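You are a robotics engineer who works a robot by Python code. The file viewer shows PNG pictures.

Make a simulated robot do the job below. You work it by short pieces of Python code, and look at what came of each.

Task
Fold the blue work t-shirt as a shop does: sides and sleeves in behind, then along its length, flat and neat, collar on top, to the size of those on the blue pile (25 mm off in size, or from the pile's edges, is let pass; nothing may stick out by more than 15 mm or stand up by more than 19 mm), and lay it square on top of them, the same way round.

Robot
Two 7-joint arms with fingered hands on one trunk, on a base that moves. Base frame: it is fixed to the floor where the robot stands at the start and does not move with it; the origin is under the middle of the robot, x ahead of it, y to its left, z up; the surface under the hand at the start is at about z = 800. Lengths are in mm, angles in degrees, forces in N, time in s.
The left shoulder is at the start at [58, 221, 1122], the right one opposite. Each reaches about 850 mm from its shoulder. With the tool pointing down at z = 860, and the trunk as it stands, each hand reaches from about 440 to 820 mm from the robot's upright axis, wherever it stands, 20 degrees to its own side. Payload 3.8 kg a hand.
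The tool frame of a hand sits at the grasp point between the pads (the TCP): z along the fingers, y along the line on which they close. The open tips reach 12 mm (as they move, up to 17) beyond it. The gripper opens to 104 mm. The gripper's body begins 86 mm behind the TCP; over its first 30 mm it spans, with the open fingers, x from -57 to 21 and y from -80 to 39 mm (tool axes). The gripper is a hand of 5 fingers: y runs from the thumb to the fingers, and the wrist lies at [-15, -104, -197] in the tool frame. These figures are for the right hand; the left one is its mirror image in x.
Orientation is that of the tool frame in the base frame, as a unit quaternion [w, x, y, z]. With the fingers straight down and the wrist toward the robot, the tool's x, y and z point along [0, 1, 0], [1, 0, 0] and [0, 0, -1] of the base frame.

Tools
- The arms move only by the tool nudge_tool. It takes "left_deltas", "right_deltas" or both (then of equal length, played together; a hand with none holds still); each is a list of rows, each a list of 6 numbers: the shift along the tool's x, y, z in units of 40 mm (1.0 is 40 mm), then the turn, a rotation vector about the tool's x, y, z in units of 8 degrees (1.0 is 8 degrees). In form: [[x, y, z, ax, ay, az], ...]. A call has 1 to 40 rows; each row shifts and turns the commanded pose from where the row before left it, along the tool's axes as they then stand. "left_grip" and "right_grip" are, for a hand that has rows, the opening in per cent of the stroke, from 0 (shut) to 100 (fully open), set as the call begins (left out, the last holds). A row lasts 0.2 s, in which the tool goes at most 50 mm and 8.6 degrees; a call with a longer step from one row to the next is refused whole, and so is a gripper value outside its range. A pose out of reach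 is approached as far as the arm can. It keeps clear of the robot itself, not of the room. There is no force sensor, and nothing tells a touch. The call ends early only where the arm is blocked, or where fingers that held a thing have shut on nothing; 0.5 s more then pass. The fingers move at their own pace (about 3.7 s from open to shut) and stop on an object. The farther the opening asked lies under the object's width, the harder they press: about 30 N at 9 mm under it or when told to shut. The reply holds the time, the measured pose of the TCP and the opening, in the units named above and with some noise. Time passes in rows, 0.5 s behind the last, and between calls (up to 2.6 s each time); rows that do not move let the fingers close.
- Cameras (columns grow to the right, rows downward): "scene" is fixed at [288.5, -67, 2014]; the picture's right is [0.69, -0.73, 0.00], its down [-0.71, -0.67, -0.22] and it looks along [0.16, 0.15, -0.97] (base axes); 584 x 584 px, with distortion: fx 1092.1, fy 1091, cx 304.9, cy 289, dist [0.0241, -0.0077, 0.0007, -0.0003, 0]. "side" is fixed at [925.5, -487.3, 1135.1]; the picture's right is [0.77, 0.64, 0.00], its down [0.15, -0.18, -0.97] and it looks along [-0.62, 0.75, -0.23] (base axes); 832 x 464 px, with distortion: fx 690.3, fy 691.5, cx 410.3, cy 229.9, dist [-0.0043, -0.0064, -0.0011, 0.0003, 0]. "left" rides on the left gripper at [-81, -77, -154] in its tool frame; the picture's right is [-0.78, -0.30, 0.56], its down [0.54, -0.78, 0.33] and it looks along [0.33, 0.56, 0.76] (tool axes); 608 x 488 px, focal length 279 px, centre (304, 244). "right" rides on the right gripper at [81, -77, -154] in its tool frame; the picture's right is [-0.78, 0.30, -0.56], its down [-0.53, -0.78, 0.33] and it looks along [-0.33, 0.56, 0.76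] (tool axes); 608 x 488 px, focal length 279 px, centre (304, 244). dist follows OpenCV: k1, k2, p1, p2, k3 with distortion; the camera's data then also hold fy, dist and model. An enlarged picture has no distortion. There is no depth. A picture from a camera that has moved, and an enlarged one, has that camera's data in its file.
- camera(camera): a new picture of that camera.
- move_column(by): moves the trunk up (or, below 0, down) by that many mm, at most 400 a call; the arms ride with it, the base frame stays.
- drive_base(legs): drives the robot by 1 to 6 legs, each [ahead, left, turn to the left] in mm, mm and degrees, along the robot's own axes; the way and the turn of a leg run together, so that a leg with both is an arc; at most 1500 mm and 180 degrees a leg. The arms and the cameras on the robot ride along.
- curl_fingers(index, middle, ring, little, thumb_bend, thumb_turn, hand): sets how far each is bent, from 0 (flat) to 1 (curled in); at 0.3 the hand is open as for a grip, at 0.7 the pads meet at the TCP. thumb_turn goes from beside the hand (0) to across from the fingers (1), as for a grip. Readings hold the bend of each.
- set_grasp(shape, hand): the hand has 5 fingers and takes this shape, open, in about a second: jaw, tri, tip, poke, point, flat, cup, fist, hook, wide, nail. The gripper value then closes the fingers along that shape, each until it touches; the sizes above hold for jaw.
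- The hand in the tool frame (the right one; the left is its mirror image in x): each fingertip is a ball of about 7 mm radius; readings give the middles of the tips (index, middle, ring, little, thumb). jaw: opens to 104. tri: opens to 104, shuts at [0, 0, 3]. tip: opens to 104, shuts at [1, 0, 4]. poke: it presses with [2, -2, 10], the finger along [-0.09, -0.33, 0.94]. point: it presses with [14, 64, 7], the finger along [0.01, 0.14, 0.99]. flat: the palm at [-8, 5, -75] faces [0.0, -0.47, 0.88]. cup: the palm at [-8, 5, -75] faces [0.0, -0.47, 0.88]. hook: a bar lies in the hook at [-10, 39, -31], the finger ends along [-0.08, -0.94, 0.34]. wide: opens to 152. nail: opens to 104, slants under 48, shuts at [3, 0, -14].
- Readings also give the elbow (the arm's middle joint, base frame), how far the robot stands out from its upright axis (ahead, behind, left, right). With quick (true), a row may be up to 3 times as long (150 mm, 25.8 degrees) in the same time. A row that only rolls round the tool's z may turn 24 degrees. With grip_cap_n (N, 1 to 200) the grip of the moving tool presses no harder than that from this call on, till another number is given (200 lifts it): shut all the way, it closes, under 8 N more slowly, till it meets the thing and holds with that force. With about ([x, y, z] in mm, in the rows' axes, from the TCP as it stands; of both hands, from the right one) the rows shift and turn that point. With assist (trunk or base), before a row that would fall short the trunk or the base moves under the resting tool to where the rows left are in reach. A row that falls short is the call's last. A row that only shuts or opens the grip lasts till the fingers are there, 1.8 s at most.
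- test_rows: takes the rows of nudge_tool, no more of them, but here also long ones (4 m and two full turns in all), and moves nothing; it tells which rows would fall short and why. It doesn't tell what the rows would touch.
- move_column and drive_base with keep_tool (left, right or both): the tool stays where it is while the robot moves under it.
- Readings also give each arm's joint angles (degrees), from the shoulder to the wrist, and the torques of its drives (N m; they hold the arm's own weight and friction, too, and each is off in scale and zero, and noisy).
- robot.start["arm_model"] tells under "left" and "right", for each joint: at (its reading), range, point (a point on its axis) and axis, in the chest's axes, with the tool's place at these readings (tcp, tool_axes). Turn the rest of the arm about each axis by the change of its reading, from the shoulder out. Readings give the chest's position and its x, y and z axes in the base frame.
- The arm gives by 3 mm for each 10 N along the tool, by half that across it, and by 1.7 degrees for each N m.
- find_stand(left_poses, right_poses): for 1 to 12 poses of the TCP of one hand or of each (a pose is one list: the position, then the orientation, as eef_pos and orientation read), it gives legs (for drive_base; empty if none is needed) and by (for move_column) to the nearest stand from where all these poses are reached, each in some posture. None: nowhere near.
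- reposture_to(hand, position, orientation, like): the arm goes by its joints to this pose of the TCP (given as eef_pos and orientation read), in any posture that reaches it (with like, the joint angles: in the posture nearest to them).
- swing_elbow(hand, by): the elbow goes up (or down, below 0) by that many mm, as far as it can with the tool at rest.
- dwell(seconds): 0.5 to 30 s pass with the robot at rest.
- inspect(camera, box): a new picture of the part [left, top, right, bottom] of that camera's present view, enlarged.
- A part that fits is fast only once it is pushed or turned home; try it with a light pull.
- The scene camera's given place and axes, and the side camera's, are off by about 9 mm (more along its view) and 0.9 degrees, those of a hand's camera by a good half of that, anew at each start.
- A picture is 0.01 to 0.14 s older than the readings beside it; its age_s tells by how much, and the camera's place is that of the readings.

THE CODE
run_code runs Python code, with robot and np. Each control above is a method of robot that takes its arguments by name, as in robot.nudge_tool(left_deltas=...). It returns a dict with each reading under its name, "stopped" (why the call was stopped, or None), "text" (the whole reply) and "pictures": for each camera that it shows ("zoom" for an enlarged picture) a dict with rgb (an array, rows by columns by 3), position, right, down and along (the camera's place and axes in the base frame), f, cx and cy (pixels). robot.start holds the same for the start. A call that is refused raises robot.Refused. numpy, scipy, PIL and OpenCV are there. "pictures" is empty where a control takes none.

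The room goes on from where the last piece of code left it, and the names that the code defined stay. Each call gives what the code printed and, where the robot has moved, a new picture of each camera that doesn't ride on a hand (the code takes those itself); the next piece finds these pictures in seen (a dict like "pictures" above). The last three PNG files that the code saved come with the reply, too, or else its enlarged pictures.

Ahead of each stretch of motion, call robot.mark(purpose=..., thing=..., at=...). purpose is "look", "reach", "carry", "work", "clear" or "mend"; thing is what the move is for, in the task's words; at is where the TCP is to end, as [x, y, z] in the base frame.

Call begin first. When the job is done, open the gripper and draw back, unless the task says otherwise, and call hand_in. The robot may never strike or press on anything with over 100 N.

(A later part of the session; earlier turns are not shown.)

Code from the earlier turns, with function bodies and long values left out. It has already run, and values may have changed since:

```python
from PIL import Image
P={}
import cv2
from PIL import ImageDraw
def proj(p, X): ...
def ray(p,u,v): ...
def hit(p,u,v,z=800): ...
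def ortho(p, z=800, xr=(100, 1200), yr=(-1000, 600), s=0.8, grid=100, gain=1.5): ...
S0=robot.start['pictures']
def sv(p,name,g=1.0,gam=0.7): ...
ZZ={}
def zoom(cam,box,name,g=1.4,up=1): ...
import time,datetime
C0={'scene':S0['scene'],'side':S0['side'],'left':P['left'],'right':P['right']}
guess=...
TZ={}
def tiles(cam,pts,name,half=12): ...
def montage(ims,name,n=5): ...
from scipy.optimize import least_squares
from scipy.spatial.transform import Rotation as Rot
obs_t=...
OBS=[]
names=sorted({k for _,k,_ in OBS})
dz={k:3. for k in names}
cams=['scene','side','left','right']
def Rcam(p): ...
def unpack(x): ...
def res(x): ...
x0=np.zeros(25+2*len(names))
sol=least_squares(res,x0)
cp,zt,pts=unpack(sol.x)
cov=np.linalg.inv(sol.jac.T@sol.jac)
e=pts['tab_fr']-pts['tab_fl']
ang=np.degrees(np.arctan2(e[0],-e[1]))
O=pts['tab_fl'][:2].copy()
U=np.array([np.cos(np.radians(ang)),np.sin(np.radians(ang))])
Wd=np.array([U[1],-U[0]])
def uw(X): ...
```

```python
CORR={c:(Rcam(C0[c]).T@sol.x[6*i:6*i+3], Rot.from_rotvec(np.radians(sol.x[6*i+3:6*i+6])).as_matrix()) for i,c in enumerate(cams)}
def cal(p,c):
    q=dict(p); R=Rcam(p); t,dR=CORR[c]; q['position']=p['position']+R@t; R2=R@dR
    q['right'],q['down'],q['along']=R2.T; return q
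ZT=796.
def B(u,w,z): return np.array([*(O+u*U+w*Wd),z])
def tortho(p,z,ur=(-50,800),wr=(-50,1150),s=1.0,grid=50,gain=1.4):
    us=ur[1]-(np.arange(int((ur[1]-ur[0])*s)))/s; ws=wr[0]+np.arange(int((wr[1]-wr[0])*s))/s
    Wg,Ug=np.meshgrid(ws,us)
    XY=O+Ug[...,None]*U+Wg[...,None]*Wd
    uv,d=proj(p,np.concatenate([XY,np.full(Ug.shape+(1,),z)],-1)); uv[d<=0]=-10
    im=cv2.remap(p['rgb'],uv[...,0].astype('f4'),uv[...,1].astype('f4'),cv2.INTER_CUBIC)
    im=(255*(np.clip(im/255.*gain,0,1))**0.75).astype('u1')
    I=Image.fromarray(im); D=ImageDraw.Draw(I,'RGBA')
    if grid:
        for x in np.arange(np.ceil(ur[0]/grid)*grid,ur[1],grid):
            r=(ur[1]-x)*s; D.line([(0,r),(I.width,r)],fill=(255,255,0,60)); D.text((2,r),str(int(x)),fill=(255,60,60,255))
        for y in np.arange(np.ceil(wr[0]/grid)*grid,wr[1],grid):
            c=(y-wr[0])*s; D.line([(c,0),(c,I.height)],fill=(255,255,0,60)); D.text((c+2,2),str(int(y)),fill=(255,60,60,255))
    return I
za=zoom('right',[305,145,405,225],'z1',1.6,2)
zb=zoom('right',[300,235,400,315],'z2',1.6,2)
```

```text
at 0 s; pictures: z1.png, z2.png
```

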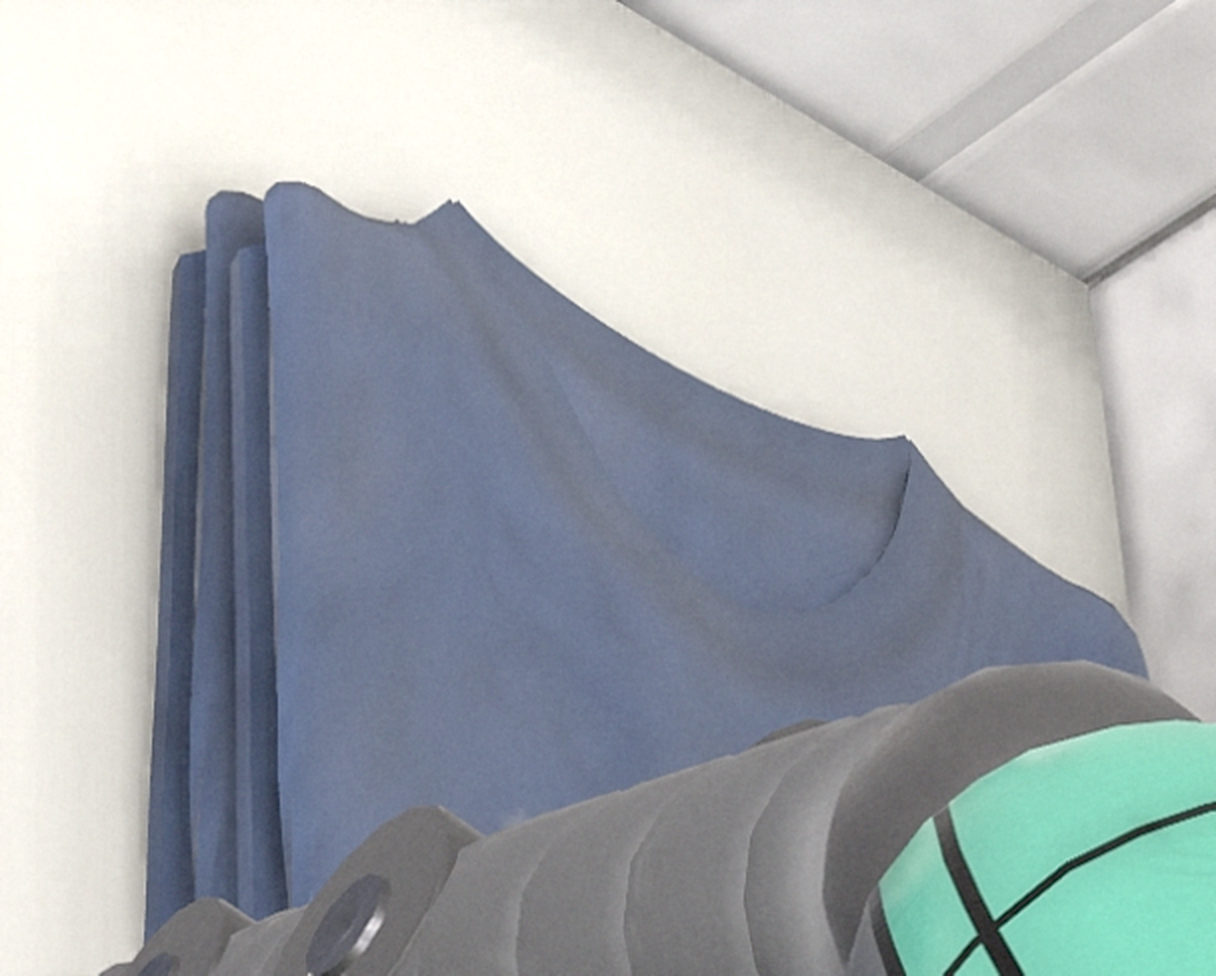

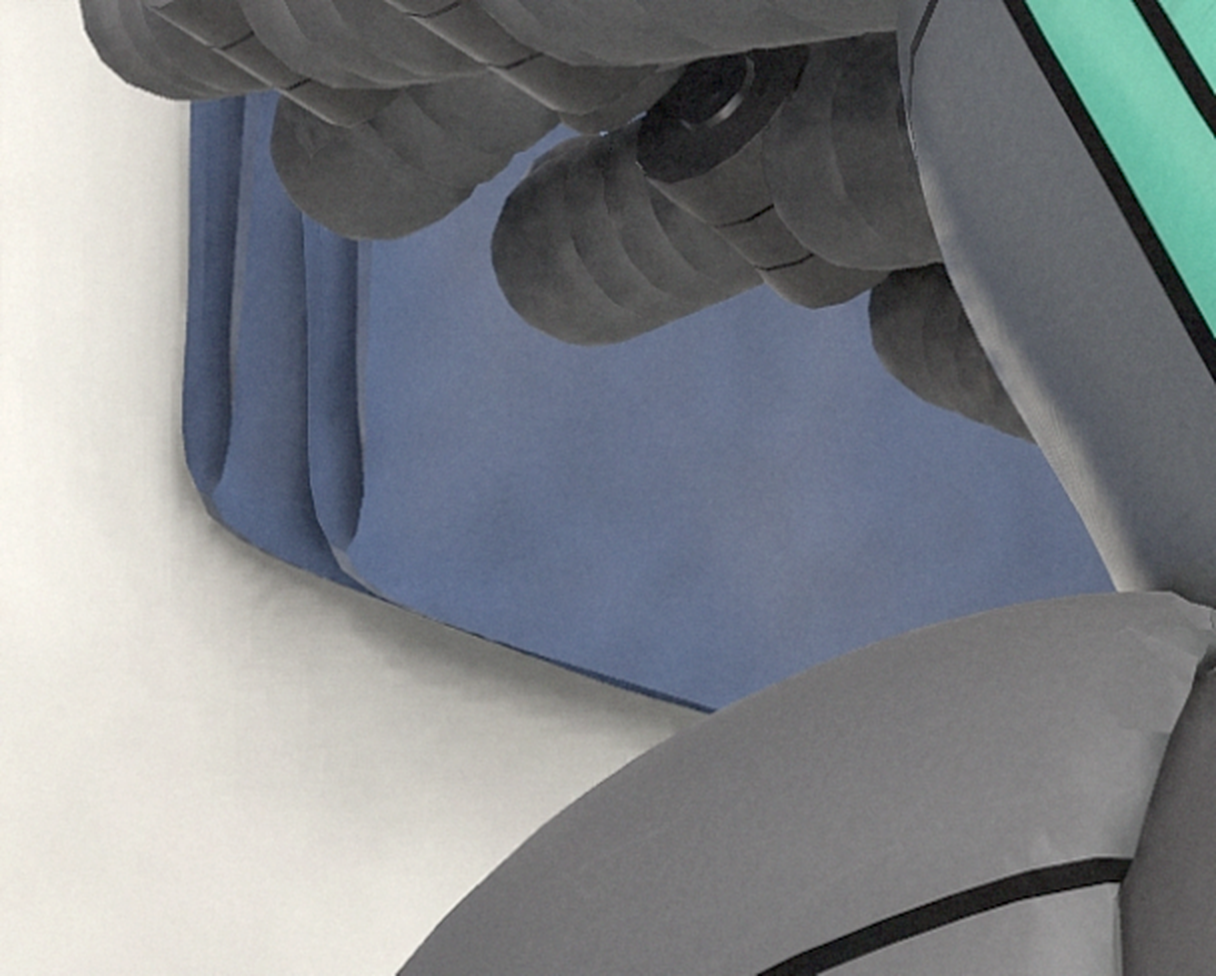

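```python
qa=cal(za,'right'); qb=cal(zb,'right')
pp={'top far-left':(qa,272,188),'collar L':(qa,455,202),'collar R':(qa,906,437),'top far-right':(qa,1122,612),'top left edge':(qa,288,900),'top left near':(qb,362,490),'top near corner':(qb,345,560),'top near edge':(qb,710,712),
'low2 far-left':(qa,238,250),'up1 far-left':(qa,210,196),'low1 far-left':(qa,178,258),'low1 left edge':(qa,146,900),'low1 left':(qb,190,110),'low1 near':(qb,184,450),'low1 corner':(qb,208,510)}
for k,(q,a,b) in pp.items():
    print(f'{k:16s}',*[f'z+{h}:{uw(hit(q,a/2,b/2,ZT+h)).round(0)}' for h in (2,12,22,32,40)])
tortho(cal(P['right'],'right'),ZT+32,s=1).save('o_right.png')
```

```text
top far-left     z+2:[623. 810.] z+12:[612. 802.] z+22:[601. 794.] z+32:[590. 786.] z+40:[581. 780.]
collar L         z+2:[646. 863.] z+12:[634. 854.] z+22:[623. 845.] z+32:[611. 836.] z+40:[602. 829.]
collar R         z+2:[ 646. 1012.] z+12:[ 635. 1000.] z+22:[623. 987.] z+32:[612. 975.] z+40:[602. 965.]
top far-right    z+2:[ 626. 1090.] z+12:[ 615. 1076.] z+22:[ 603. 1062.] z+32:[ 592. 1048.] z+40:[ 583. 1037.]
top left edge    z+2:[445. 814.] z+12:[438. 806.] z+22:[431. 798.] z+32:[424. 790.] z+40:[418. 783.]
top left near    z+2:[304. 816.] z+12:[300. 808.] z+22:[296. 800.] z+32:[292. 792.] z+40:[288. 786.]
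top near corner  z+2:[290. 812.] z+12:[286. 804.] z+22:[283. 796.] z+32:[279. 788.] z+40:[276. 782.]
top near edge    z+2:[278. 900.] z+12:[274. 890.] z+22:[270. 881.] z+32:[267. 871.] z+40:[264. 863.]
low2 far-left    z+2:[601. 801.] z+12:[591. 793.] z+22:[580. 785.] z+32:[569. 778.] z+40:[561. 771.]
up1 far-left     z+2:[612. 793.] z+12:[601. 785.] z+22:[590. 778.] z+32:[579. 770.] z+40:[571. 764.]
low1 far-left    z+2:[591. 785.] z+12:[581. 777.] z+22:[570. 770.] z+32:[560. 763.] z+40:[552. 757.]
low1 left edge   z+2:[434. 779.] z+12:[427. 772.] z+22:[420. 765.] z+32:[413. 757.] z+40:[407. 752.]
low1 left        z+2:[369. 776.] z+12:[363. 769.] z+22:[358. 762.] z+32:[352. 755.] z+40:[348. 749.]
low1 near        z+2:[303. 776.] z+12:[299. 769.] z+22:[295. 762.] z+32:[291. 755.] z+40:[288. 749.]
low1 corner      z+2:[293. 782.] z+12:[290. 774.] z+22:[286. 767.] z+32:[282. 760.] z+40:[278. 754.]
at 0 s; pictures: o_right.png
```

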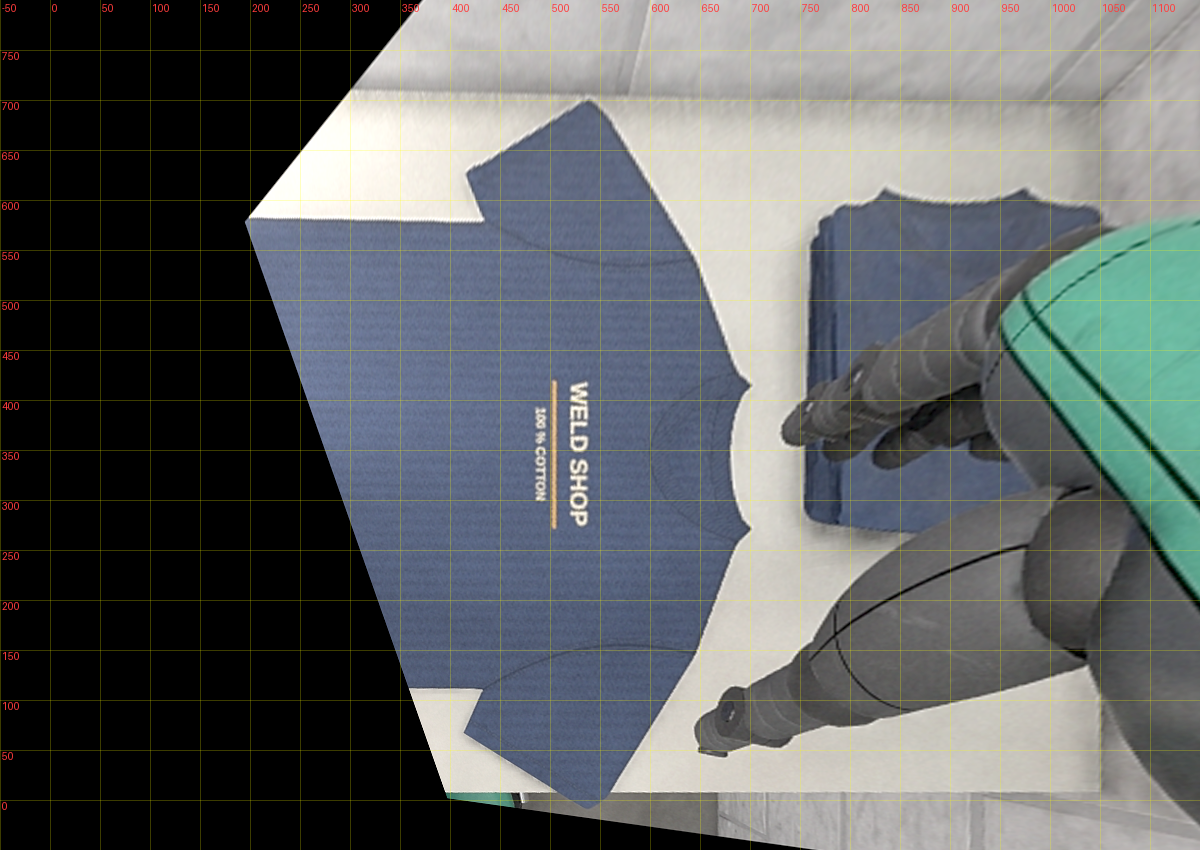

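```python
sc=cal(S0['scene'],'scene'); sd=cal(S0['side'],'side')
def tri(L):
    A=np.zeros((3,3)); b=np.zeros(3)
    for p,u,v in L:
        d=ray(p,u,v); M=np.eye(3)-np.outer(d,d); A+=M; b+=M@p['position']
    X=np.linalg.solve(A,b)
    return X,[np.linalg.norm(np.cross(X-p['position'],ray(p,u,v))) for p,u,v in L]
X,e=tri([(sc,124,93),(sd,596,266)]); print('bench corner',X.round(),uw(X).round(),e)
for z in (760,800,840,880,920):
    print(z,hit(sd,52,274,z).round(),hit(sd,240,230,z).round(), 'base rim',hit(sc,40,510,z-550).round(),hit(sc,100,476,z-550).round(),hit(sc,280,575,z-550).round())
zoom('side',[0,120,300,400],'z1',1.3,1.5)
zoom('scene',[0,400,330,584],'z2',1.3,1.5)
def Rt(yaw=0,tilt=0,roll=0):
    # yaw: to the left of table +u ; tilt: + = fingers point forward ; roll: + = fingers point to the left
    a=np.radians(ang+yaw); f=np.array([np.cos(a),np.sin(a),0]); l=np.array([-np.sin(a),np.cos(a),0])
    R=np.stack([l,f,[0,0,-1.]],1)
    return R@Rot.from_rotvec([-np.radians(tilt),0,0]).as_matrix()@Rot.from_rotvec([0,np.radians(roll),0]).as_matrix()
def quat(R): q=Rot.from_matrix(R).as_quat(); return [q[3],*q[:3]]
def Rq(q): return Rot.from_quat([*q[1:],q[0]]).as_matrix()
print(Rt(0,30,0).round(2))
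def pose(u,w,h,**k): return [*B(u,w,ZT+h),*quat(Rt(**k))]
r=robot.find_stand(left_poses=[pose(495,38,12),pose(230,38,280),pose(490,38,20,tilt=-15)],right_poses=[pose(495,655,12),pose(230,655,280),pose(490,655,20,tilt=-15)]); print(r['text'])
```

```text
bench corner [516. 430. 848.] [410. -21.] [np.float64(0.24756166544460934), np.float64(0.24756166544472505)]
760 [-337.   20.  760.] [-356.  447.  760.] base rim [ 36. 285. 210.] [140. 253. 210.] [227. -70. 210.]
800 [-203.  -34.  800.] [-220.  348.  800.] base rim [ 42. 277. 250.] [143. 246. 250.] [228. -70. 250.]
840 [-69. -87. 840.] [-83. 249. 840.] base rim [ 47. 269. 290.] [147. 239. 290.] [230. -70. 290.]
880 [  66. -141.  880.] [ 53. 150. 880.] base rim [ 53. 262. 330.] [150. 231. 330.] [231. -70. 330.]
920 [ 200. -194.  920.] [190.  51. 920.] base rim [ 58. 254. 370.] [153. 224. 370.] [232. -70. 370.]
[[-0.32  0.82  0.47]
 [ 0.95  0.28  0.16]
 [ 0.    0.5  -0.87]]
legs: [[150.0, 0.0, 0.0], [0.0, 0.0, 15.0]]
by: -100.0
at 0 s; pictures: scene, side, z1.png, z2.png
```

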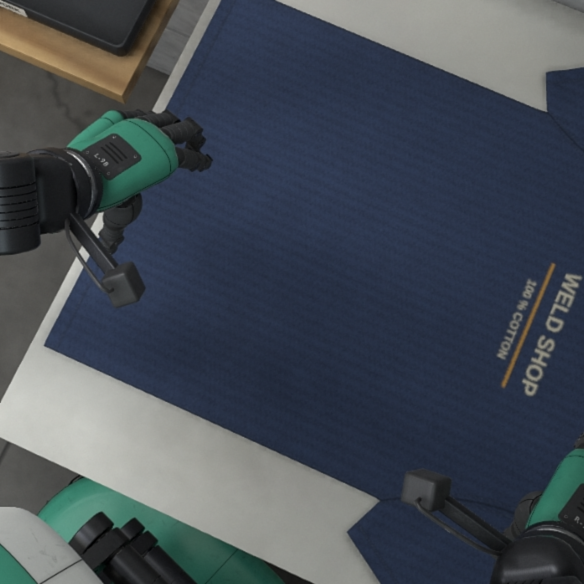

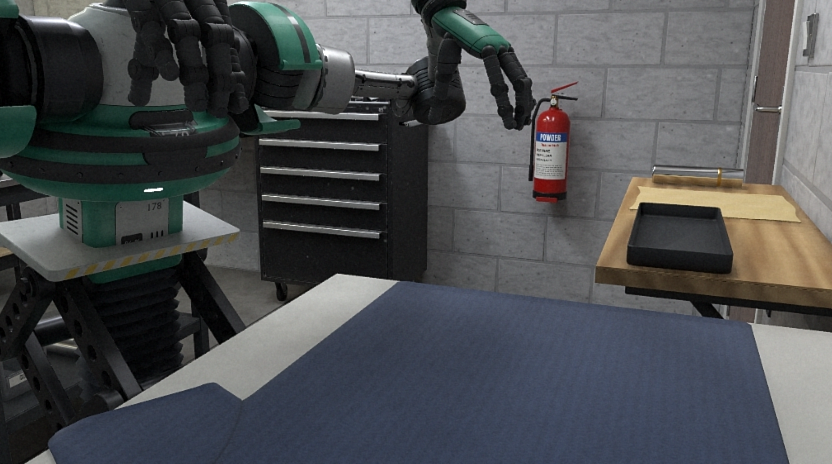

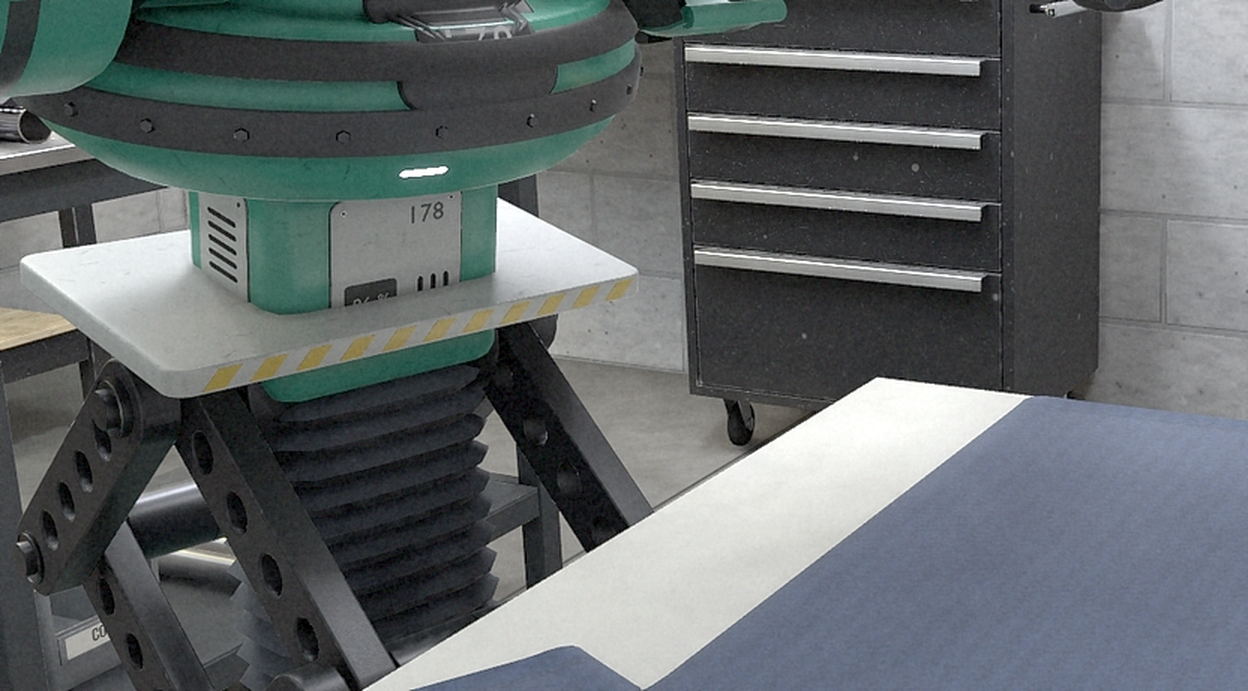

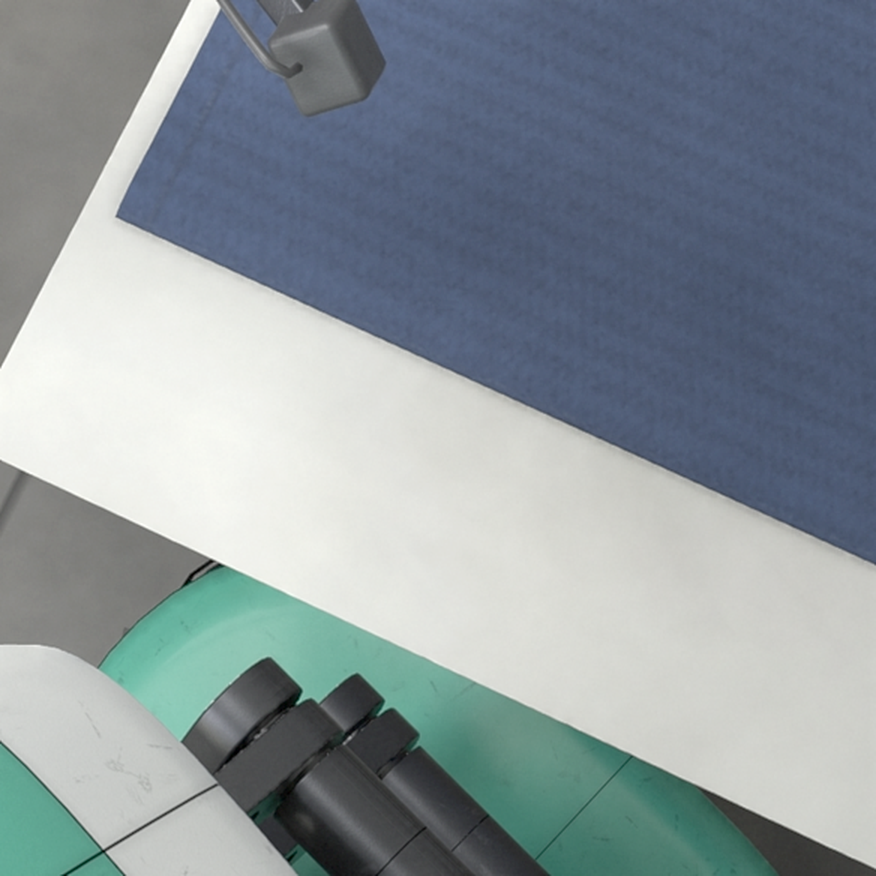

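```python
AM=robot.start['arm_model']
def fk(hand,q,allpts=False):
    m=AM[hand]; R=np.eye(3); t=np.zeros(3); ps=[]; ax=[]
    for i in range(7):
        a=np.array(m['axis'][i]); a=a/np.linalg.norm(a); p=np.array(m['point'][i])
        ps.append(R@p+t); ax.append(R@a)
        Ri=Rot.from_rotvec(a*np.radians(q[i]-m['at'][i])).as_matrix()
        t=t+R@(p-Ri@p); R=R@Ri
    T=np.array(m['tool_axes']).T; u_,_,v_=np.linalg.svd(T); T=u_@v_
    out=(R@np.array(m['tcp'])+t, R@T)
    return out+(np.array(ps),np.array(ax)) if allpts else out
def chest(r): return np.array(r['chest position']), np.array(r['chest axes']).T
c0,Rc0=chest(robot.start)
for h in ('left','right'):
    p,R,ps,ax=fk(h,robot.start[h+'_joint angles'],True); print(h,(c0+Rc0@p).round(1),(c0+Rc0@ps[3]).round(1),(c0+Rc0@ps[1]).round(1),(Rc0@R).round(2).tolist())
def stand_chest(u,w,head,dz=0):
    a=np.radians(ang+head); Rz=Rot.from_rotvec([0,0,a]).as_matrix()
    return B(u,w,0)+Rz@np.array([23.1,0,1128.8+dz]), Rz@Rc0
def ik(hand,ch,p,R,q0,elbow=None,we=0.02):
    c,Rc=ch; lo,hi=np.array(AM[hand]['range']).T
    def f(q):
        pp,RR,ps,_=fk(hand,q,True)
        r=[*(c+Rc@pp-p),*(300*Rot.from_matrix(R.T@Rc@RR).as_rotvec()),*(0.002*(q-q0))]
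        if elbow is not None: r+=list(we*(c+Rc@ps[3]-elbow))
        return r
    s=least_squares(f,np.clip(q0,lo+1,hi-1),bounds=(lo,hi))
    pp,RR,ps,_=fk(hand,s.x,True)
    return s.x,np.linalg.norm(s.fun[:6]),c+Rc@ps[3],c+Rc@ps[5]
def T3(X): return np.array([*uw(X),X[2]-ZT]).round(1)
q0={h:np.array(robot.start[h+'_joint angles']) for h in ('left','right')}
def chk(st,hand,u,w,h,q=None,**k):
    q,e,el,wr=ik(hand,stand_chest(*st),B(u,w,ZT+h),Rt(**k),q0[hand] if q is None else q)
    print(hand,(u,w,h),k,'err %.1f'%e,q.round(),'elbow',T3(el).round(),'wrist',T3(wr).round()); return q
st=(-190,350,0)
for hand,w in (('left',45),('right',655)):
    chk(st,hand,495,w,12); chk(st,hand,230,w,260); chk(st,hand,490,w,20,tilt=-15); chk(st,hand,225,w,12); chk(st,hand,490,w,260,tilt=10); chk(st,hand,245,w,20,tilt=30)
for st in [(-190,350,0),(-221,218,-19),(-200,300,-25)]:
    print(st); chk(st,'left',465,365,16,yaw=-90); chk(st,'right',255,365,16,yaw=-90)
```

```text
left [ 419.7  240.2 1064.8] [ 169.1  490.3 1086.5] [  58.3  220.9 1122.3] [[-0.01, 1.0, -0.0], [1.0, 0.01, 0.01], [0.01, -0.0, -1.0]]
right [ 460.6 -193.  1110.5] [ 217.3 -465.6 1155.8] [  58.3 -221.3 1122.3] [[0.01, 1.0, 0.0], [1.0, -0.01, 0.0], [0.0, 0.0, -1.0]]
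left (495, 45, 12) {} err 0.0 [ 63.  42. -49.  71.  48. -59.  21.] elbow [ 71. -48. 203.] wrist [390.  30. 209.]
left (230, 45, 260) {} err 0.0 [  36.   66.    9.  133.   71. -104.   37.] elbow [ -50. -139.  236.] wrist [126.  30. 457.]
left (490, 45, 20) {'tilt': -15} err 0.0 [ 74.  32. -51.  52.  54. -73.  11.] elbow [113.  -8. 229.] wrist [440.  30. 238.]
left (225, 45, 12) {} err 0.0 [ 43.  95. -59. 135.  38. -47.  64.] elbow [-115. -164.  334.] wrist [120.  30. 209.]
left (490, 45, 260) {'tilt': 10} err 0.0 [ 81.  47. -42.  83.  52. -77.  23.] elbow [ 82. -70. 277.] wrist [353.  30. 436.]
left (245, 45, 20) {'tilt': 30} err 0.0 [ 35.  97. -72. 138. -33. -47. 116.] elbow [-122. -164.  336.] wrist [ 56.  30. 139.]
right (495, 655, 12) {} err 0.0 [  80.   48.  -78.   71. -119.   49. -150.] elbow [ 80. 767. 258.] wrist [390. 670. 209.]
right (230, 655, 260) {} err 0.0 [ 104.   92.  -67.  133.  -96.   82. -138.] elbow [-113.  864.  339.] wrist [126. 670. 457.]
right (490, 655, 20) {'tilt': -15} err 0.0 [  84.   37.  -75.   52. -109.   65. -164.] elbow [116. 722. 266.] wrist [440. 670. 238.]
right (225, 655, 12) {} err 0.0 [  79.   94.  -94.  135. -141.   49. -118.] elbow [-120.  864.  321.] wrist [120. 670. 209.]
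right (490, 655, 260) {'tilt': 10} err 0.0 [  98.   54.  -70.   83. -115.   67. -151.] elbow [ 65. 792. 332.] wrist [353. 670. 436.]
right (245, 655, 20) {'tilt': 30} err 45.3 [ 130.  127. -147.  139. -164.   27. -134.] elbow [-255.  815.  223.] wrist [ 53. 709. 173.]
(-190, 350, 0)
left (465, 365, 16) {'yaw': -90} err 7.4 [ 86.  -7. -58.  11.  91. -73. -81.] elbow [154. 190. 274.] wrist [471. 259. 214.]
right (255, 365, 16) {'yaw': -90} err 0.0 [  92.    6. -100.   86. -103.  115.   -9.] elbow [162. 573. 282.] wrist [240. 260. 213.]
(-221, 218, -19)
left (465, 365, 16) {'yaw': -90} err 2.2 [ 85.   1. -45.  11.  79. -69. -73.] elbow [177. 138. 273.] wrist [477. 260. 214.]
right (255, 365, 16) {'yaw': -90} err 0.0 [  86.    2.  -93.   77. -124.  115.  -36.] elbow [ 41. 520. 254.] wrist [240. 260. 213.]
(-200, 300, -25)
left (465, 365, 16) {'yaw': -90} err 0.0 [ 61.  34. -38.  64.  79. -75. -55.] elbow [205.  81. 188.] wrist [480. 261. 213.]
right (255, 365, 16) {'yaw': -90} err 0.0 [  85.  -19.  -95.   64. -122.  115.  -34.] elbow [ 48. 524. 256.] wrist [240. 260. 213.]
at 0 s; pictures: none, as the robot has not moved
```

```python
LAST=robot.start
CMD={}
def sync(r=None,hands=('left','right')):
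    r=r or LAST
    for h in hands: CMD[h]=(np.array(r[h+'_eef_pos'],float),Rq(r[h+'_orientation']))
def show(r,full=False):
    print('t',r['t'],'stopped',r['stopped'],'base',uw(r['robot x, y, heading'][:2]).round(1),round(r['robot x, y, heading'][2]-ang,1),'chest z',r['chest position'][2])
    for h in ('left','right'):
        p=np.array(r[h+'_eef_pos']); s=f"{h} {T3(p)} w={r[h+'_gripper_width']} elbow {T3(np.array(r[h+'_elbow'])).round()}"
        if h in CMD: s+=f" err {(T3(p)-T3(CMD[h][0])).round(1)} rot {np.degrees(Rot.from_matrix(CMD[h][1].T@Rq(r[h+'_orientation'])).as_rotvec()).round(1)}"
        print(s)
        if full: print('   q',r[h+'_joint angles'],'tq',r[h+'_joint torques'],'\n   tips',r[h+'_fingertips'],'bend',r[h+'_bend'])
def leg_to(u,w,head,r=None):
    r=r or LAST; x,y,th=r['robot x, y, heading']; d=B(u,w,0)[:2]-[x,y]; dth=ang+head-th
    m=np.radians(th+dth/2); k=1 if abs(dth)<1e-3 else np.radians(dth/2)/np.sin(np.radians(dth/2))
    return [float(k*(d@[np.cos(m),np.sin(m)])),float(k*(d@[-np.sin(m),np.cos(m)])),float(dth)]
def rows_for(h,poses):
    p,R=CMD[h]; rows=[]
    for p2,R2 in poses:
        rows.append([*(R.T@(p2-p)/40),*(np.degrees(Rot.from_matrix(R.T@R2).as_rotvec())/8)]); p,R=p2,R2
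    return [[float(v) for v in r] for r in rows]
def ease(n,a=0.25):
    t=np.linspace(0,1,2001); v=np.clip(np.minimum(t,1-t)/a,0.0,1); v=np.sin(v*np.pi/2); s=np.cumsum(v); s/=s[-1]
    return np.interp(np.arange(1,n+1)/n,t,s)
from scipy.interpolate import PchipInterpolator
from scipy.spatial.transform import Slerp
def path(h,wps,n,knots=None,a=0.25,smooth=True):
    # wps: list of (pos, R); starts from the commanded pose
    Ps=[CMD[h][0]]+[w[0] for w in wps]; Rs=[CMD[h][1]]+[w[1] for w in wps]
    if knots is None:
        d=[max(np.linalg.norm(Ps[i+1]-Ps[i]),3*np.degrees(Rot.from_matrix(Rs[i].T@Rs[i+1]).magnitude()),1e-3) for i in range(len(wps))]
        knots=np.r_[0,np.cumsum(d)]/sum(d)
    s=np.clip(ease(n,a),0,knots[-1]); Ps=np.array(Ps)
    pos=PchipInterpolator(knots,Ps)(s) if smooth and len(wps)>1 else np.stack([np.interp(s,knots,Ps[:,i]) for i in range(3)],1)
    rr=Slerp(knots,Rot.from_matrix(np.array(Rs)))(s).as_matrix()
    return list(zip(pos,rr))
def W(u,w,h,**k): return (B(u,w,ZT+h),Rt(**k))
LOG=[]
def go(left=None,right=None,test=False,full=False,quiet=False,**kw):
    global LAST
    a={}
    if left is not None: a['left_deltas']=rows_for('left',left)
    if right is not None: a['right_deltas']=rows_for('right',right)
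    if test:
        r=robot.test_rows(**a); print(r['text']); return r
    r=robot.nudge_tool(**a,**kw); LAST=r; LOG.append(r)
    if left is not None: CMD['left']=left[-1]
    if right is not None: CMD['right']=right[-1]
    if not quiet or r['stopped']: show(r,full)
    if r['stopped']: print(r['text'])
    return r
PIC={}
def pic(c,key=None):
    p=robot.camera(camera=c)['pictures'][c]
    if key: PIC[key,c]=p
    return p
def bright(p,g=1.4): return Image.fromarray((255*np.clip(p['rgb']/255.*g,0,1)**0.75).astype('u1'))
def hands(key,name='hands.png',up=1.3):
    ims=[bright(pic(c,key)) for c in ('left','right')]
    ims=[I.resize((int(I.width*up),int(I.height*up)),Image.LANCZOS) for I in ims]
    montage(ims,name,2)
robot.mark(purpose='reach',thing='blue work t-shirt',at=[float(v) for v in B(495,655,ZT+12)])
lg=leg_to(-190,350,0); print(lg)
LAST=robot.drive_base(legs=[lg]); sync(); show(LAST,True); print(LAST['text'])
hands('a')
```

```text
[52.55100507199312, -125.55412803675699, 18.807896728666194]
t 1.9 stopped None base [-190.6  350.2] 0.1 chest z 1128.8
left [233.3 109.  268.3] w=103.7 elbow [ -19. -141.  290.] err [0. 0. 0.] rot [0. 0. 0.]
   q [68.6, 69.8, -26.9, 134.9, 73.7, -101.0, 51.8] tq [9.31, 3.58, 6.06, -1.11, -0.64, 0.4, -0.07] 
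   tips [[-6.6, 57.9, 2.8], [10.5, 59.0, 4.6], [27.8, 60.6, -0.6], [43.1, 57.3, -19.5], [0.4, -59.8, 1.7]] bend [0.3, 0.3, 0.3, 0.3, 0.3, 0.97]
right [275.  541.5 313.4] w=103.7 elbow [ 32. 815. 360.] err [0. 0. 0.] rot [0. 0. 0.]
   q [106.8, 61.6, -62.8, 122.8, -101.5, 97.6, -122.6] tq [9.84, -0.3, 7.46, -1.71, -0.52, -0.38, 0.01] 
   tips [[5.9, 58.0, 2.2], [-10.9, 58.8, 3.9], [-28.0, 58.7, 0.5], [-43.6, 57.0, -18.7], [0.0, -59.1, 2.2]] bend [0.3, 0.3, 0.3, 0.3, 0.3, 0.97]
t: 1.9
left_eef_pos: [390.6, 249.7, 1064.3]
left_orientation: [-0.003, 0.578, 0.816, 0.003]
left_gripper_width: 103.7
left_shape: jaw
left_bend: [0.3, 0.3, 0.3, 0.3, 0.3, 0.97]
left_fingertips: [[-6.6, 57.9, 2.8], [10.5, 59.0, 4.6], [27.8, 60.6, -0.6], [43.1, 57.3, -19.5], [0.4, -59.8, 1.7]]
left_joint angles: [68.6, 69.8, -26.9, 134.9, 73.7, -101.0, 51.8]
left_joint torques: [9.31, 3.58, 6.06, -1.11, -0.64, 0.4, -0.07]
left_elbow: [71.0, 404.9, 1086.0]
right_eef_pos: [570.2, -145.9, 1109.4]
right_orientation: [-0.002, 0.582, 0.813, 0.002]
right_gripper_width: 103.7
right_shape: jaw
right_bend: [0.3, 0.3, 0.3, 0.3, 0.3, 0.97]
right_fingertips: [[5.9, 58.0, 2.2], [-10.9, 58.8, 3.9], [-28.0, 58.7, 0.5], [-43.6, 57.0, -18.7], [0.0, -59.1, 2.2]]
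right_joint angles: [106.8, 61.6, -62.8, 122.8, -101.5, 97.6, -122.6]
right_joint torques: [9.84, -0.3, 7.46, -1.71, -0.52, -0.38, 0.01]
right_elbow: [429.1, -482.9, 1156.1]
trunk travel left (down, up): [-203.0, 254.0]
robot x, y, heading: [67.7, -115.8, 19.0]
stands out: [540.0, 360.0, 570.0, 540.0]
chest position: [89.9, -108.4, 1128.8]
chest axes: [[0.9314, 0.3223, -0.1692], [-0.3269, 0.9451, 0.001], [0.1602, 0.0544, 0.9856]]
at 2 s; pictures: scene, side, hands.png
```

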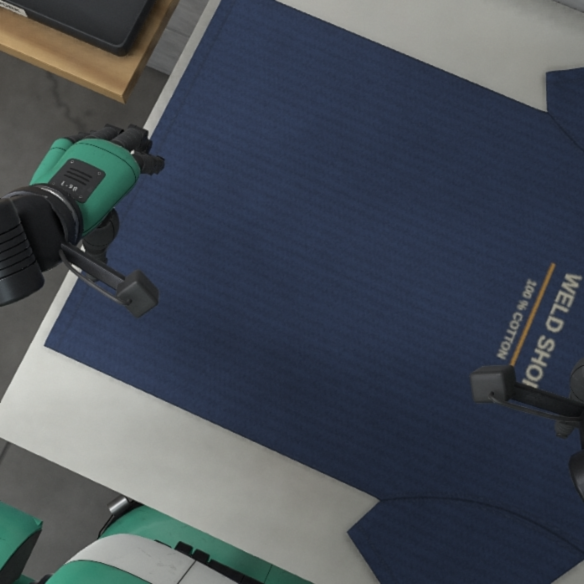

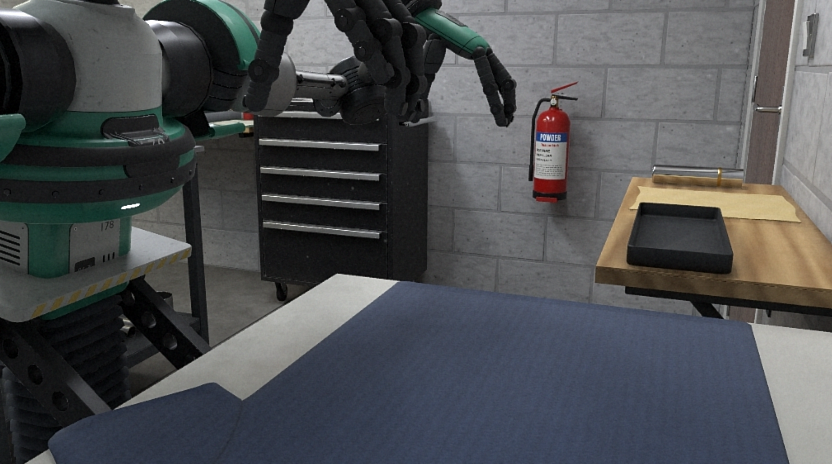

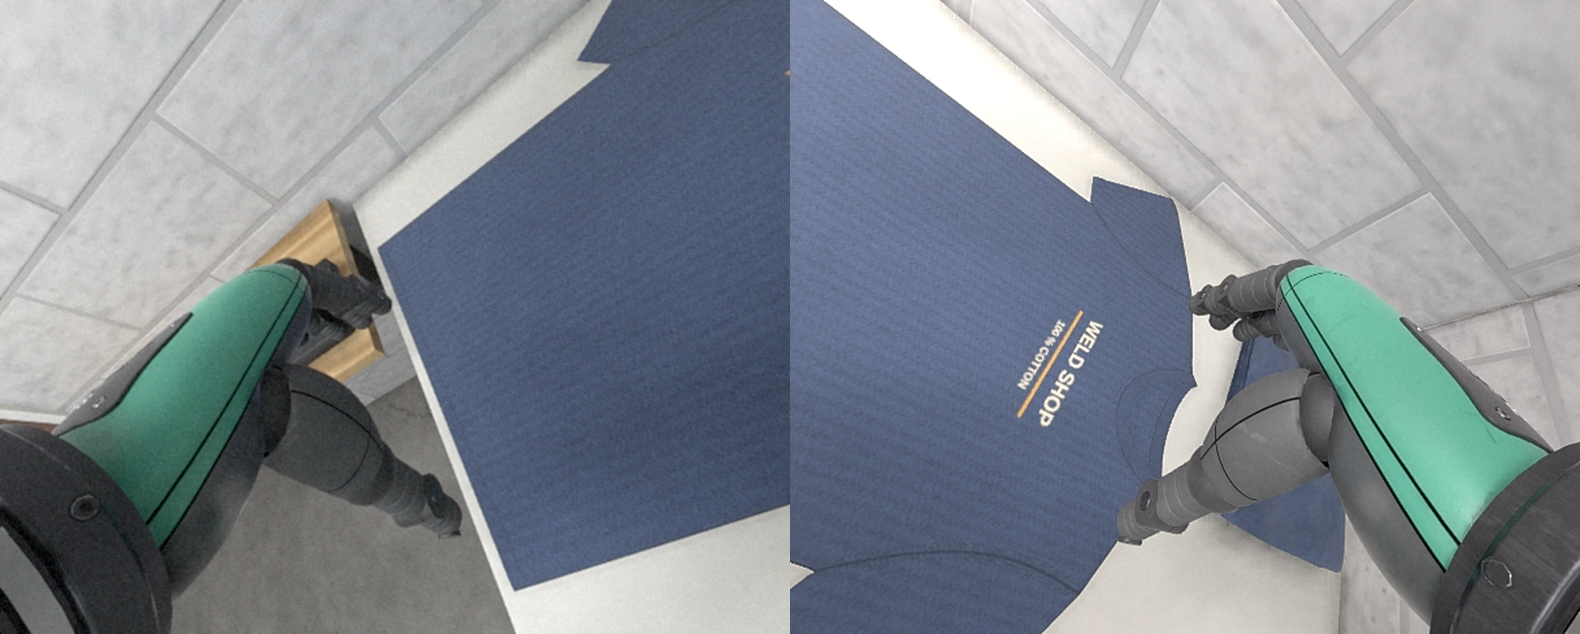

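```python
# general fit: observations are (camera, picture, point, normalised xy)
GO=[(c,C0[c],k,n) for c,k,n in OBS]
PT={k:v.copy() for k,v in pts.items()}
TT={}
def tiles2(cam,key,P3,sc=1.5,hb=40):
    ims=[]; p=PIC[key,cam]
    for k,X in P3.items():
        uv,d=proj(cal(p,cam),X); H,Wi=p['rgb'].shape[:2]
        if d<0 or not(2<uv[0]<Wi-2 and 2<uv[1]<H-2): continue
        u,v=int(uv[0]),int(uv[1]); box=[max(0,u-hb),max(0,v-hb),min(Wi,u+hb),min(H,v+hb)]
        z=robot.inspect(camera=cam,box=box)['pictures']['zoom']
        c,_=proj(cal(z,cam),X); TT[cam,key,k]=(z,c,sc)
        M=np.array([[sc,0,110-sc*c[0]],[0,sc,110-sc*c[1]]])
        im=cv2.warpAffine((255*np.clip(z['rgb']/255.*1.2,0,1)**0.7).astype('u1'),M,(220,220))
        I=Image.fromarray(im); D=ImageDraw.Draw(I,'RGBA'); D.text((2,2),cam+' '+k,fill=(255,0,0,255))
        for t in range(10,220,20):
            D.line([(t,0),(t,220)],fill=(255,255,0,110 if t==110 else 35)); D.line([(0,t),(220,t)],fill=(255,255,0,110 if t==110 else 35))
        ims.append(I)
    return ims
PT['bench']=B(410,-21,848); PT['tab_bl']=B(745,0,ZT); PT['bench_b']=B(745,-21,848)
montage(tiles2('left','a',{k:PT[k] for k in ['ol_far','ap_far','sl_far','hem_far','hem_near','bench','bench_b','tab_bl']})+tiles2('right','a',{k:PT[k] for k in ['ol_far','ol_near','ap_near','ap_far','sl_far','tip_far','col_far','sh_near']}),'m1.png')
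zc=zoom('right',[320,360,440,456],'z1',1.3,2)
zd=zoom('right',[320,250,400,314],'z2',1.3,1)
```

```text
at 2 s; pictures: m1.png, z1.png, z2.png
```

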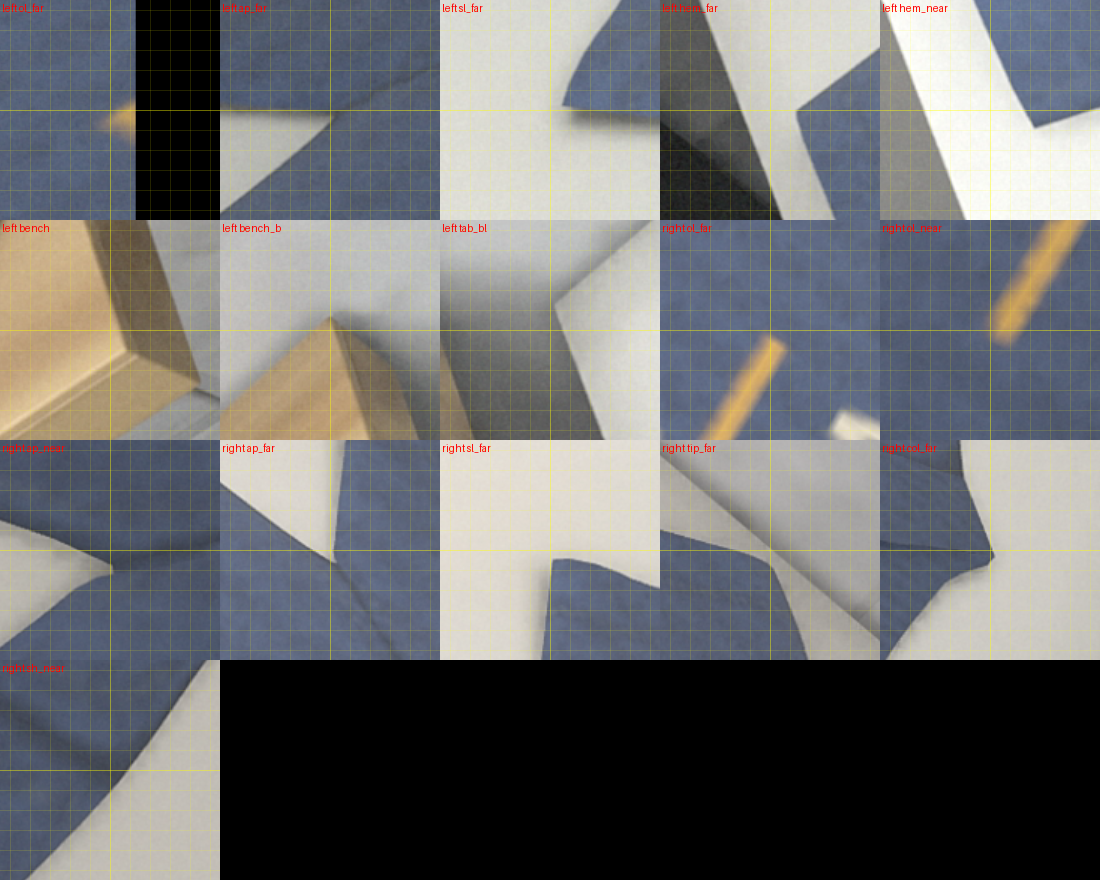

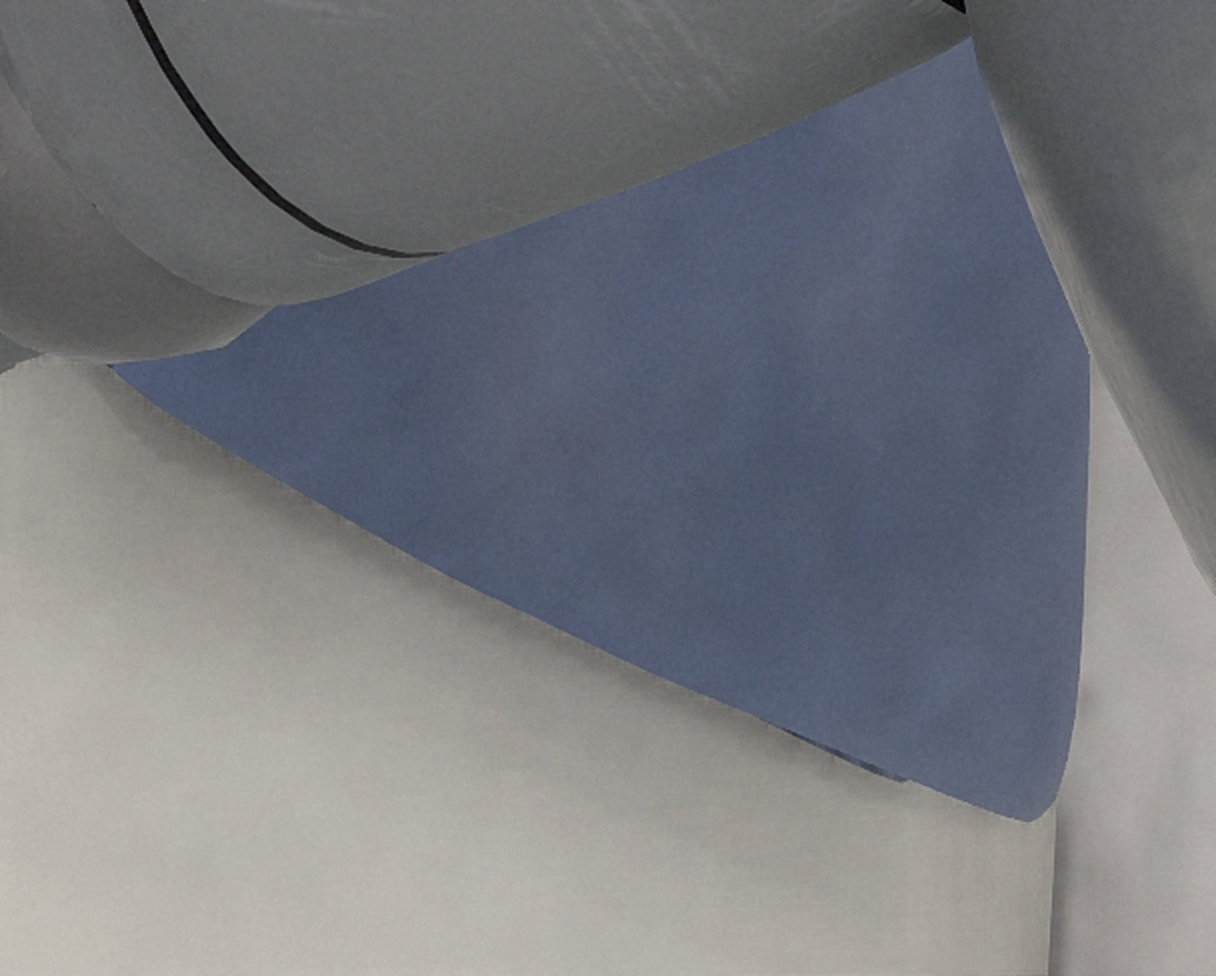

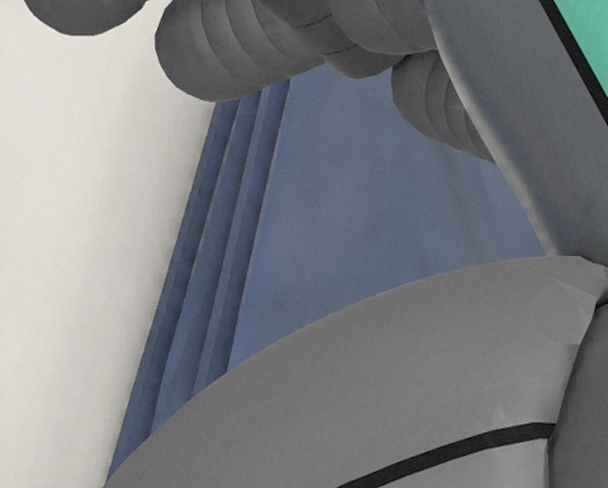

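```python
def addobs(cam,key,d):
    for k,(a,b) in d.items():
        z,c,sc_=TT[cam,key,k]; uv=c+(np.array([a,b])-110)/sc_
        GO.append((cam,z,k,np.array([(uv[0]-z['cx'])/z['f'],(uv[1]-z['cy'])/z['f']])))
def addpix(cam,p,k,u,v):
    d=ray(p,u,v); d=np.linalg.inv(np.stack([p['right'],p['down'],p['along']],1))@d; GO.append((cam,p,k,d[:2]/d[2]))
addobs('left','a',{'ap_far':(114,118),'sl_far':(121,106),'hem_far':(136,111),'hem_near':(154,128),'bench':(128,130),'tab_bl':(114,85)})
addobs('right','a',{'ol_far':(116,121),'ol_near':(120,122),'ap_near':(114,130),'ap_far':(116,124),'sl_far':(113,120),'tip_far':(110,123),'col_far':(114,116),'sh_near':(120,120)})
addpix('scene',S0['scene'],'bench',124,93); addpix('side',S0['side'],'bench',596,266)
dz['tab_bl']=0
def refit(verbose=True,zprior=(800,10)):
    global CORR
    nm=sorted({g[2] for g in GO})
    frames=sorted({(g[0],tuple(np.round(g[1]['position'],-0)//4)) for g in GO if g[0] in('left','right')})
    def fkey(g): return (g[0],tuple(np.round(g[1]['position'],-0)//4))
    def un(x): return x[:24].reshape(4,6),x[24],x[25:25+3*len(nm)].reshape(-1,3),x[25+3*len(nm):].reshape(-1,6)
    Rc=[Rcam(g[1]) for g in GO]
    def rs(x):
        cc,zt,X,fr=un(x); r=[]
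        for g,R in zip(GO,Rc):
            c,p,k,n=g; e=cc[cams.index(c)].copy()
            if c in('left','right'): e=e+fr[frames.index(fkey(g))]
            o=p['position']+R@e[:3]; R2=R@Rot.from_rotvec(np.radians(e[3:])).as_matrix()
            d=R2.T@(X[nm.index(k)]-o); r+=list((d[:2]/d[2]-n)*d[2]/0.7)
        for i in range(4):
            sp,sa=(6,0.55) if i<2 else (3.8,0.35)
            r+=list(cc[i,:3]/sp)+list(cc[i,3:]/sa)
        for f in fr: r+=list(f[:3]/0.8)+list(f[3:]/0.12)
        for j,k in enumerate(nm):
            if k in dz: r.append((X[j,2]-zt-dz[k])/(0.2 if k.startswith('tab') else 1.0))
        r.append((zt-zprior[0])/zprior[1]); return np.array(r)
    x0=np.r_[np.zeros(24),ZT,np.array([PT[k] for k in nm]).ravel(),np.zeros(6*len(frames))]
    s=least_squares(rs,x0,loss='soft_l1'); cc,zt,X,fr=un(s.x); cov=np.linalg.pinv(s.jac.T@s.jac)
    for j,k in enumerate(nm): PT[k]=X[j]
    CORR={c:(cc[i,:3].copy(),Rot.from_rotvec(np.radians(cc[i,3:])).as_matrix()) for i,c in enumerate(cams)}
    print('cost',round(s.cost,1),'n',len(GO),'zt',zt.round(1),'+-',np.sqrt(cov[24,24]).round(1)); print(cc.round(2))
    if verbose: print({k:T3(PT[k]).tolist() for k in nm})
refit()
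qc=cal(zc,'right'); qd=cal(zd,'right'); qa=cal(za,'right'); qb=cal(zb,'right')
pp={'near edge L':(qc,112/2,366/2),'near edge M':(qc,550/2,625/2),'near R corner':(qc,1035/2,820/2),'right edge':(qc,1080/2,690/2),'right edge2':(qc,1089/2,360/2),'low near R':(qc,905/2,782/2),
'top left edge':(qd,262,215),'low1 left':(qd,165,280),'A top left edge':(qa,288/2,900/2),'A low1 left':(qa,146/2,900/2),'A near edge':(qb,355,356),'A top far-left':(qa,136,94),'A collar L':(qa,227,101),'A collar R':(qa,453,218),'A far-right':(qa,561,306)}
for k,(q,a,b) in pp.items():
    print(f'{k:16s}',*[f'z+{h}:{uw(hit(q,a,b,ZT+h)).round(0)}' for h in (2,22,32,40,48)])
Lp=path('left',[W(470,48,130,roll=4),W(495,48,50,roll=4)],14); Rp=path('right',[W(470,650,140),W(495,655,50)],14)
go(Lp,Rp,test=True)
```

```text
cost 13.4 n 46 zt 796.2 +- 4.8
[[-0.9   0.39 -4.73  0.22  0.26  0.12]
 [ 3.53  0.4   4.82 -0.24 -0.12 -0.06]
 [-0.26 -8.66 -3.07  0.15  0.33  0.18]
 [-3.11 -0.25  4.7  -0.19  0.14 -0.74]]
{'ap_far': [612.3, 436.0, 2.1], 'ap_near': [110.7, 435.9, 2.7], 'bench': [409.0, -17.8, 50.9], 'col_far': [437.9, 722.8, 3.2], 'col_near': [283.0, 723.4, 3.2], 'hem_far': [614.4, 20.9, 3.3], 'hem_near': [112.7, 20.4, 3.2], 'ol_far': [438.4, 510.6, 6.8], 'ol_near': [281.6, 511.0, 7.1], 'sh_far': [574.0, 661.1, 3.2], 'sh_near': [150.0, 663.7, 3.1], 'sl_far': [656.7, 416.3, 5.6], 'sl_near': [65.2, 415.1, 4.0], 'tab_bl': [756.2, 6.2, 0.2], 'tab_br': [743.6, 1102.6, 0.2], 'tab_fl': [-0.2, 4.5, 0.2], 'tab_fr': [2.1, 1103.8, 0.2], 'tip_far': [741.2, 548.2, 3.5]}
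near edge L      z+2:[283. 825.] z+22:[280. 809.] z+32:[278. 801.] z+40:[277. 795.] z+48:[275. 788.]
near edge M      z+2:[276. 944.] z+22:[273. 923.] z+32:[271. 912.] z+40:[270. 904.] z+48:[268. 895.]
near R corner    z+2:[ 282. 1094.] z+22:[ 279. 1066.] z+32:[ 277. 1053.] z+40:[ 275. 1042.] z+48:[ 274. 1031.]
right edge       z+2:[ 310. 1107.] z+22:[ 306. 1078.] z+32:[ 303. 1064.] z+40:[ 301. 1053.] z+48:[ 299. 1042.]
right edge2      z+2:[ 378. 1103.] z+22:[ 370. 1075.] z+32:[ 366. 1062.] z+40:[ 363. 1050.] z+48:[ 360. 1039.]
low near R       z+2:[ 278. 1051.] z+22:[ 275. 1025.] z+32:[ 273. 1013.] z+40:[ 272. 1002.] z+48:[270. 992.]
top left edge    z+2:[537. 813.] z+22:[523. 798.] z+32:[515. 790.] z+40:[509. 784.] z+48:[504. 778.]
low1 left        z+2:[497. 785.] z+22:[485. 771.] z+32:[478. 764.] z+40:[473. 758.] z+48:[468. 752.]
A top left edge  z+2:[449. 817.] z+22:[435. 801.] z+32:[427. 793.] z+40:[421. 786.] z+48:[416. 780.]
A low1 left      z+2:[437. 782.] z+22:[423. 767.] z+32:[416. 760.] z+40:[410. 754.] z+48:[405. 749.]
A near edge      z+2:[281. 904.] z+22:[274. 885.] z+32:[270. 875.] z+40:[267. 867.] z+48:[264. 859.]
A top far-left   z+2:[627. 813.] z+22:[605. 797.] z+32:[594. 789.] z+40:[585. 783.] z+48:[576. 776.]
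A collar L       z+2:[651. 866.] z+22:[627. 848.] z+32:[616. 839.] z+40:[606. 832.] z+48:[597. 824.]
A collar R       z+2:[ 653. 1016.] z+22:[629. 992.] z+32:[618. 979.] z+40:[608. 969.] z+48:[599. 960.]
A far-right      z+2:[ 632. 1095.] z+22:[ 610. 1067.] z+32:[ 598. 1053.] z+40:[ 589. 1042.] z+48:[ 580. 1031.]
every row is in reach
left fingertips at the last pose, as now bent (base frame): [[674.0, 406.0, 842.0], [669.0, 422.0, 842.0], [665.0, 438.0, 848.0], [657.0, 450.0, 868.0], [561.0, 374.0, 844.0]]
right fingertips at the last pose, as now bent (base frame): [[867.0, -157.0, 844.0], [874.0, -173.0, 843.0], [879.0, -189.0, 847.0], [882.0, -204.0, 866.0], [758.0, -201.0, 845.0]]
at 2 s; pictures: scene, side
```

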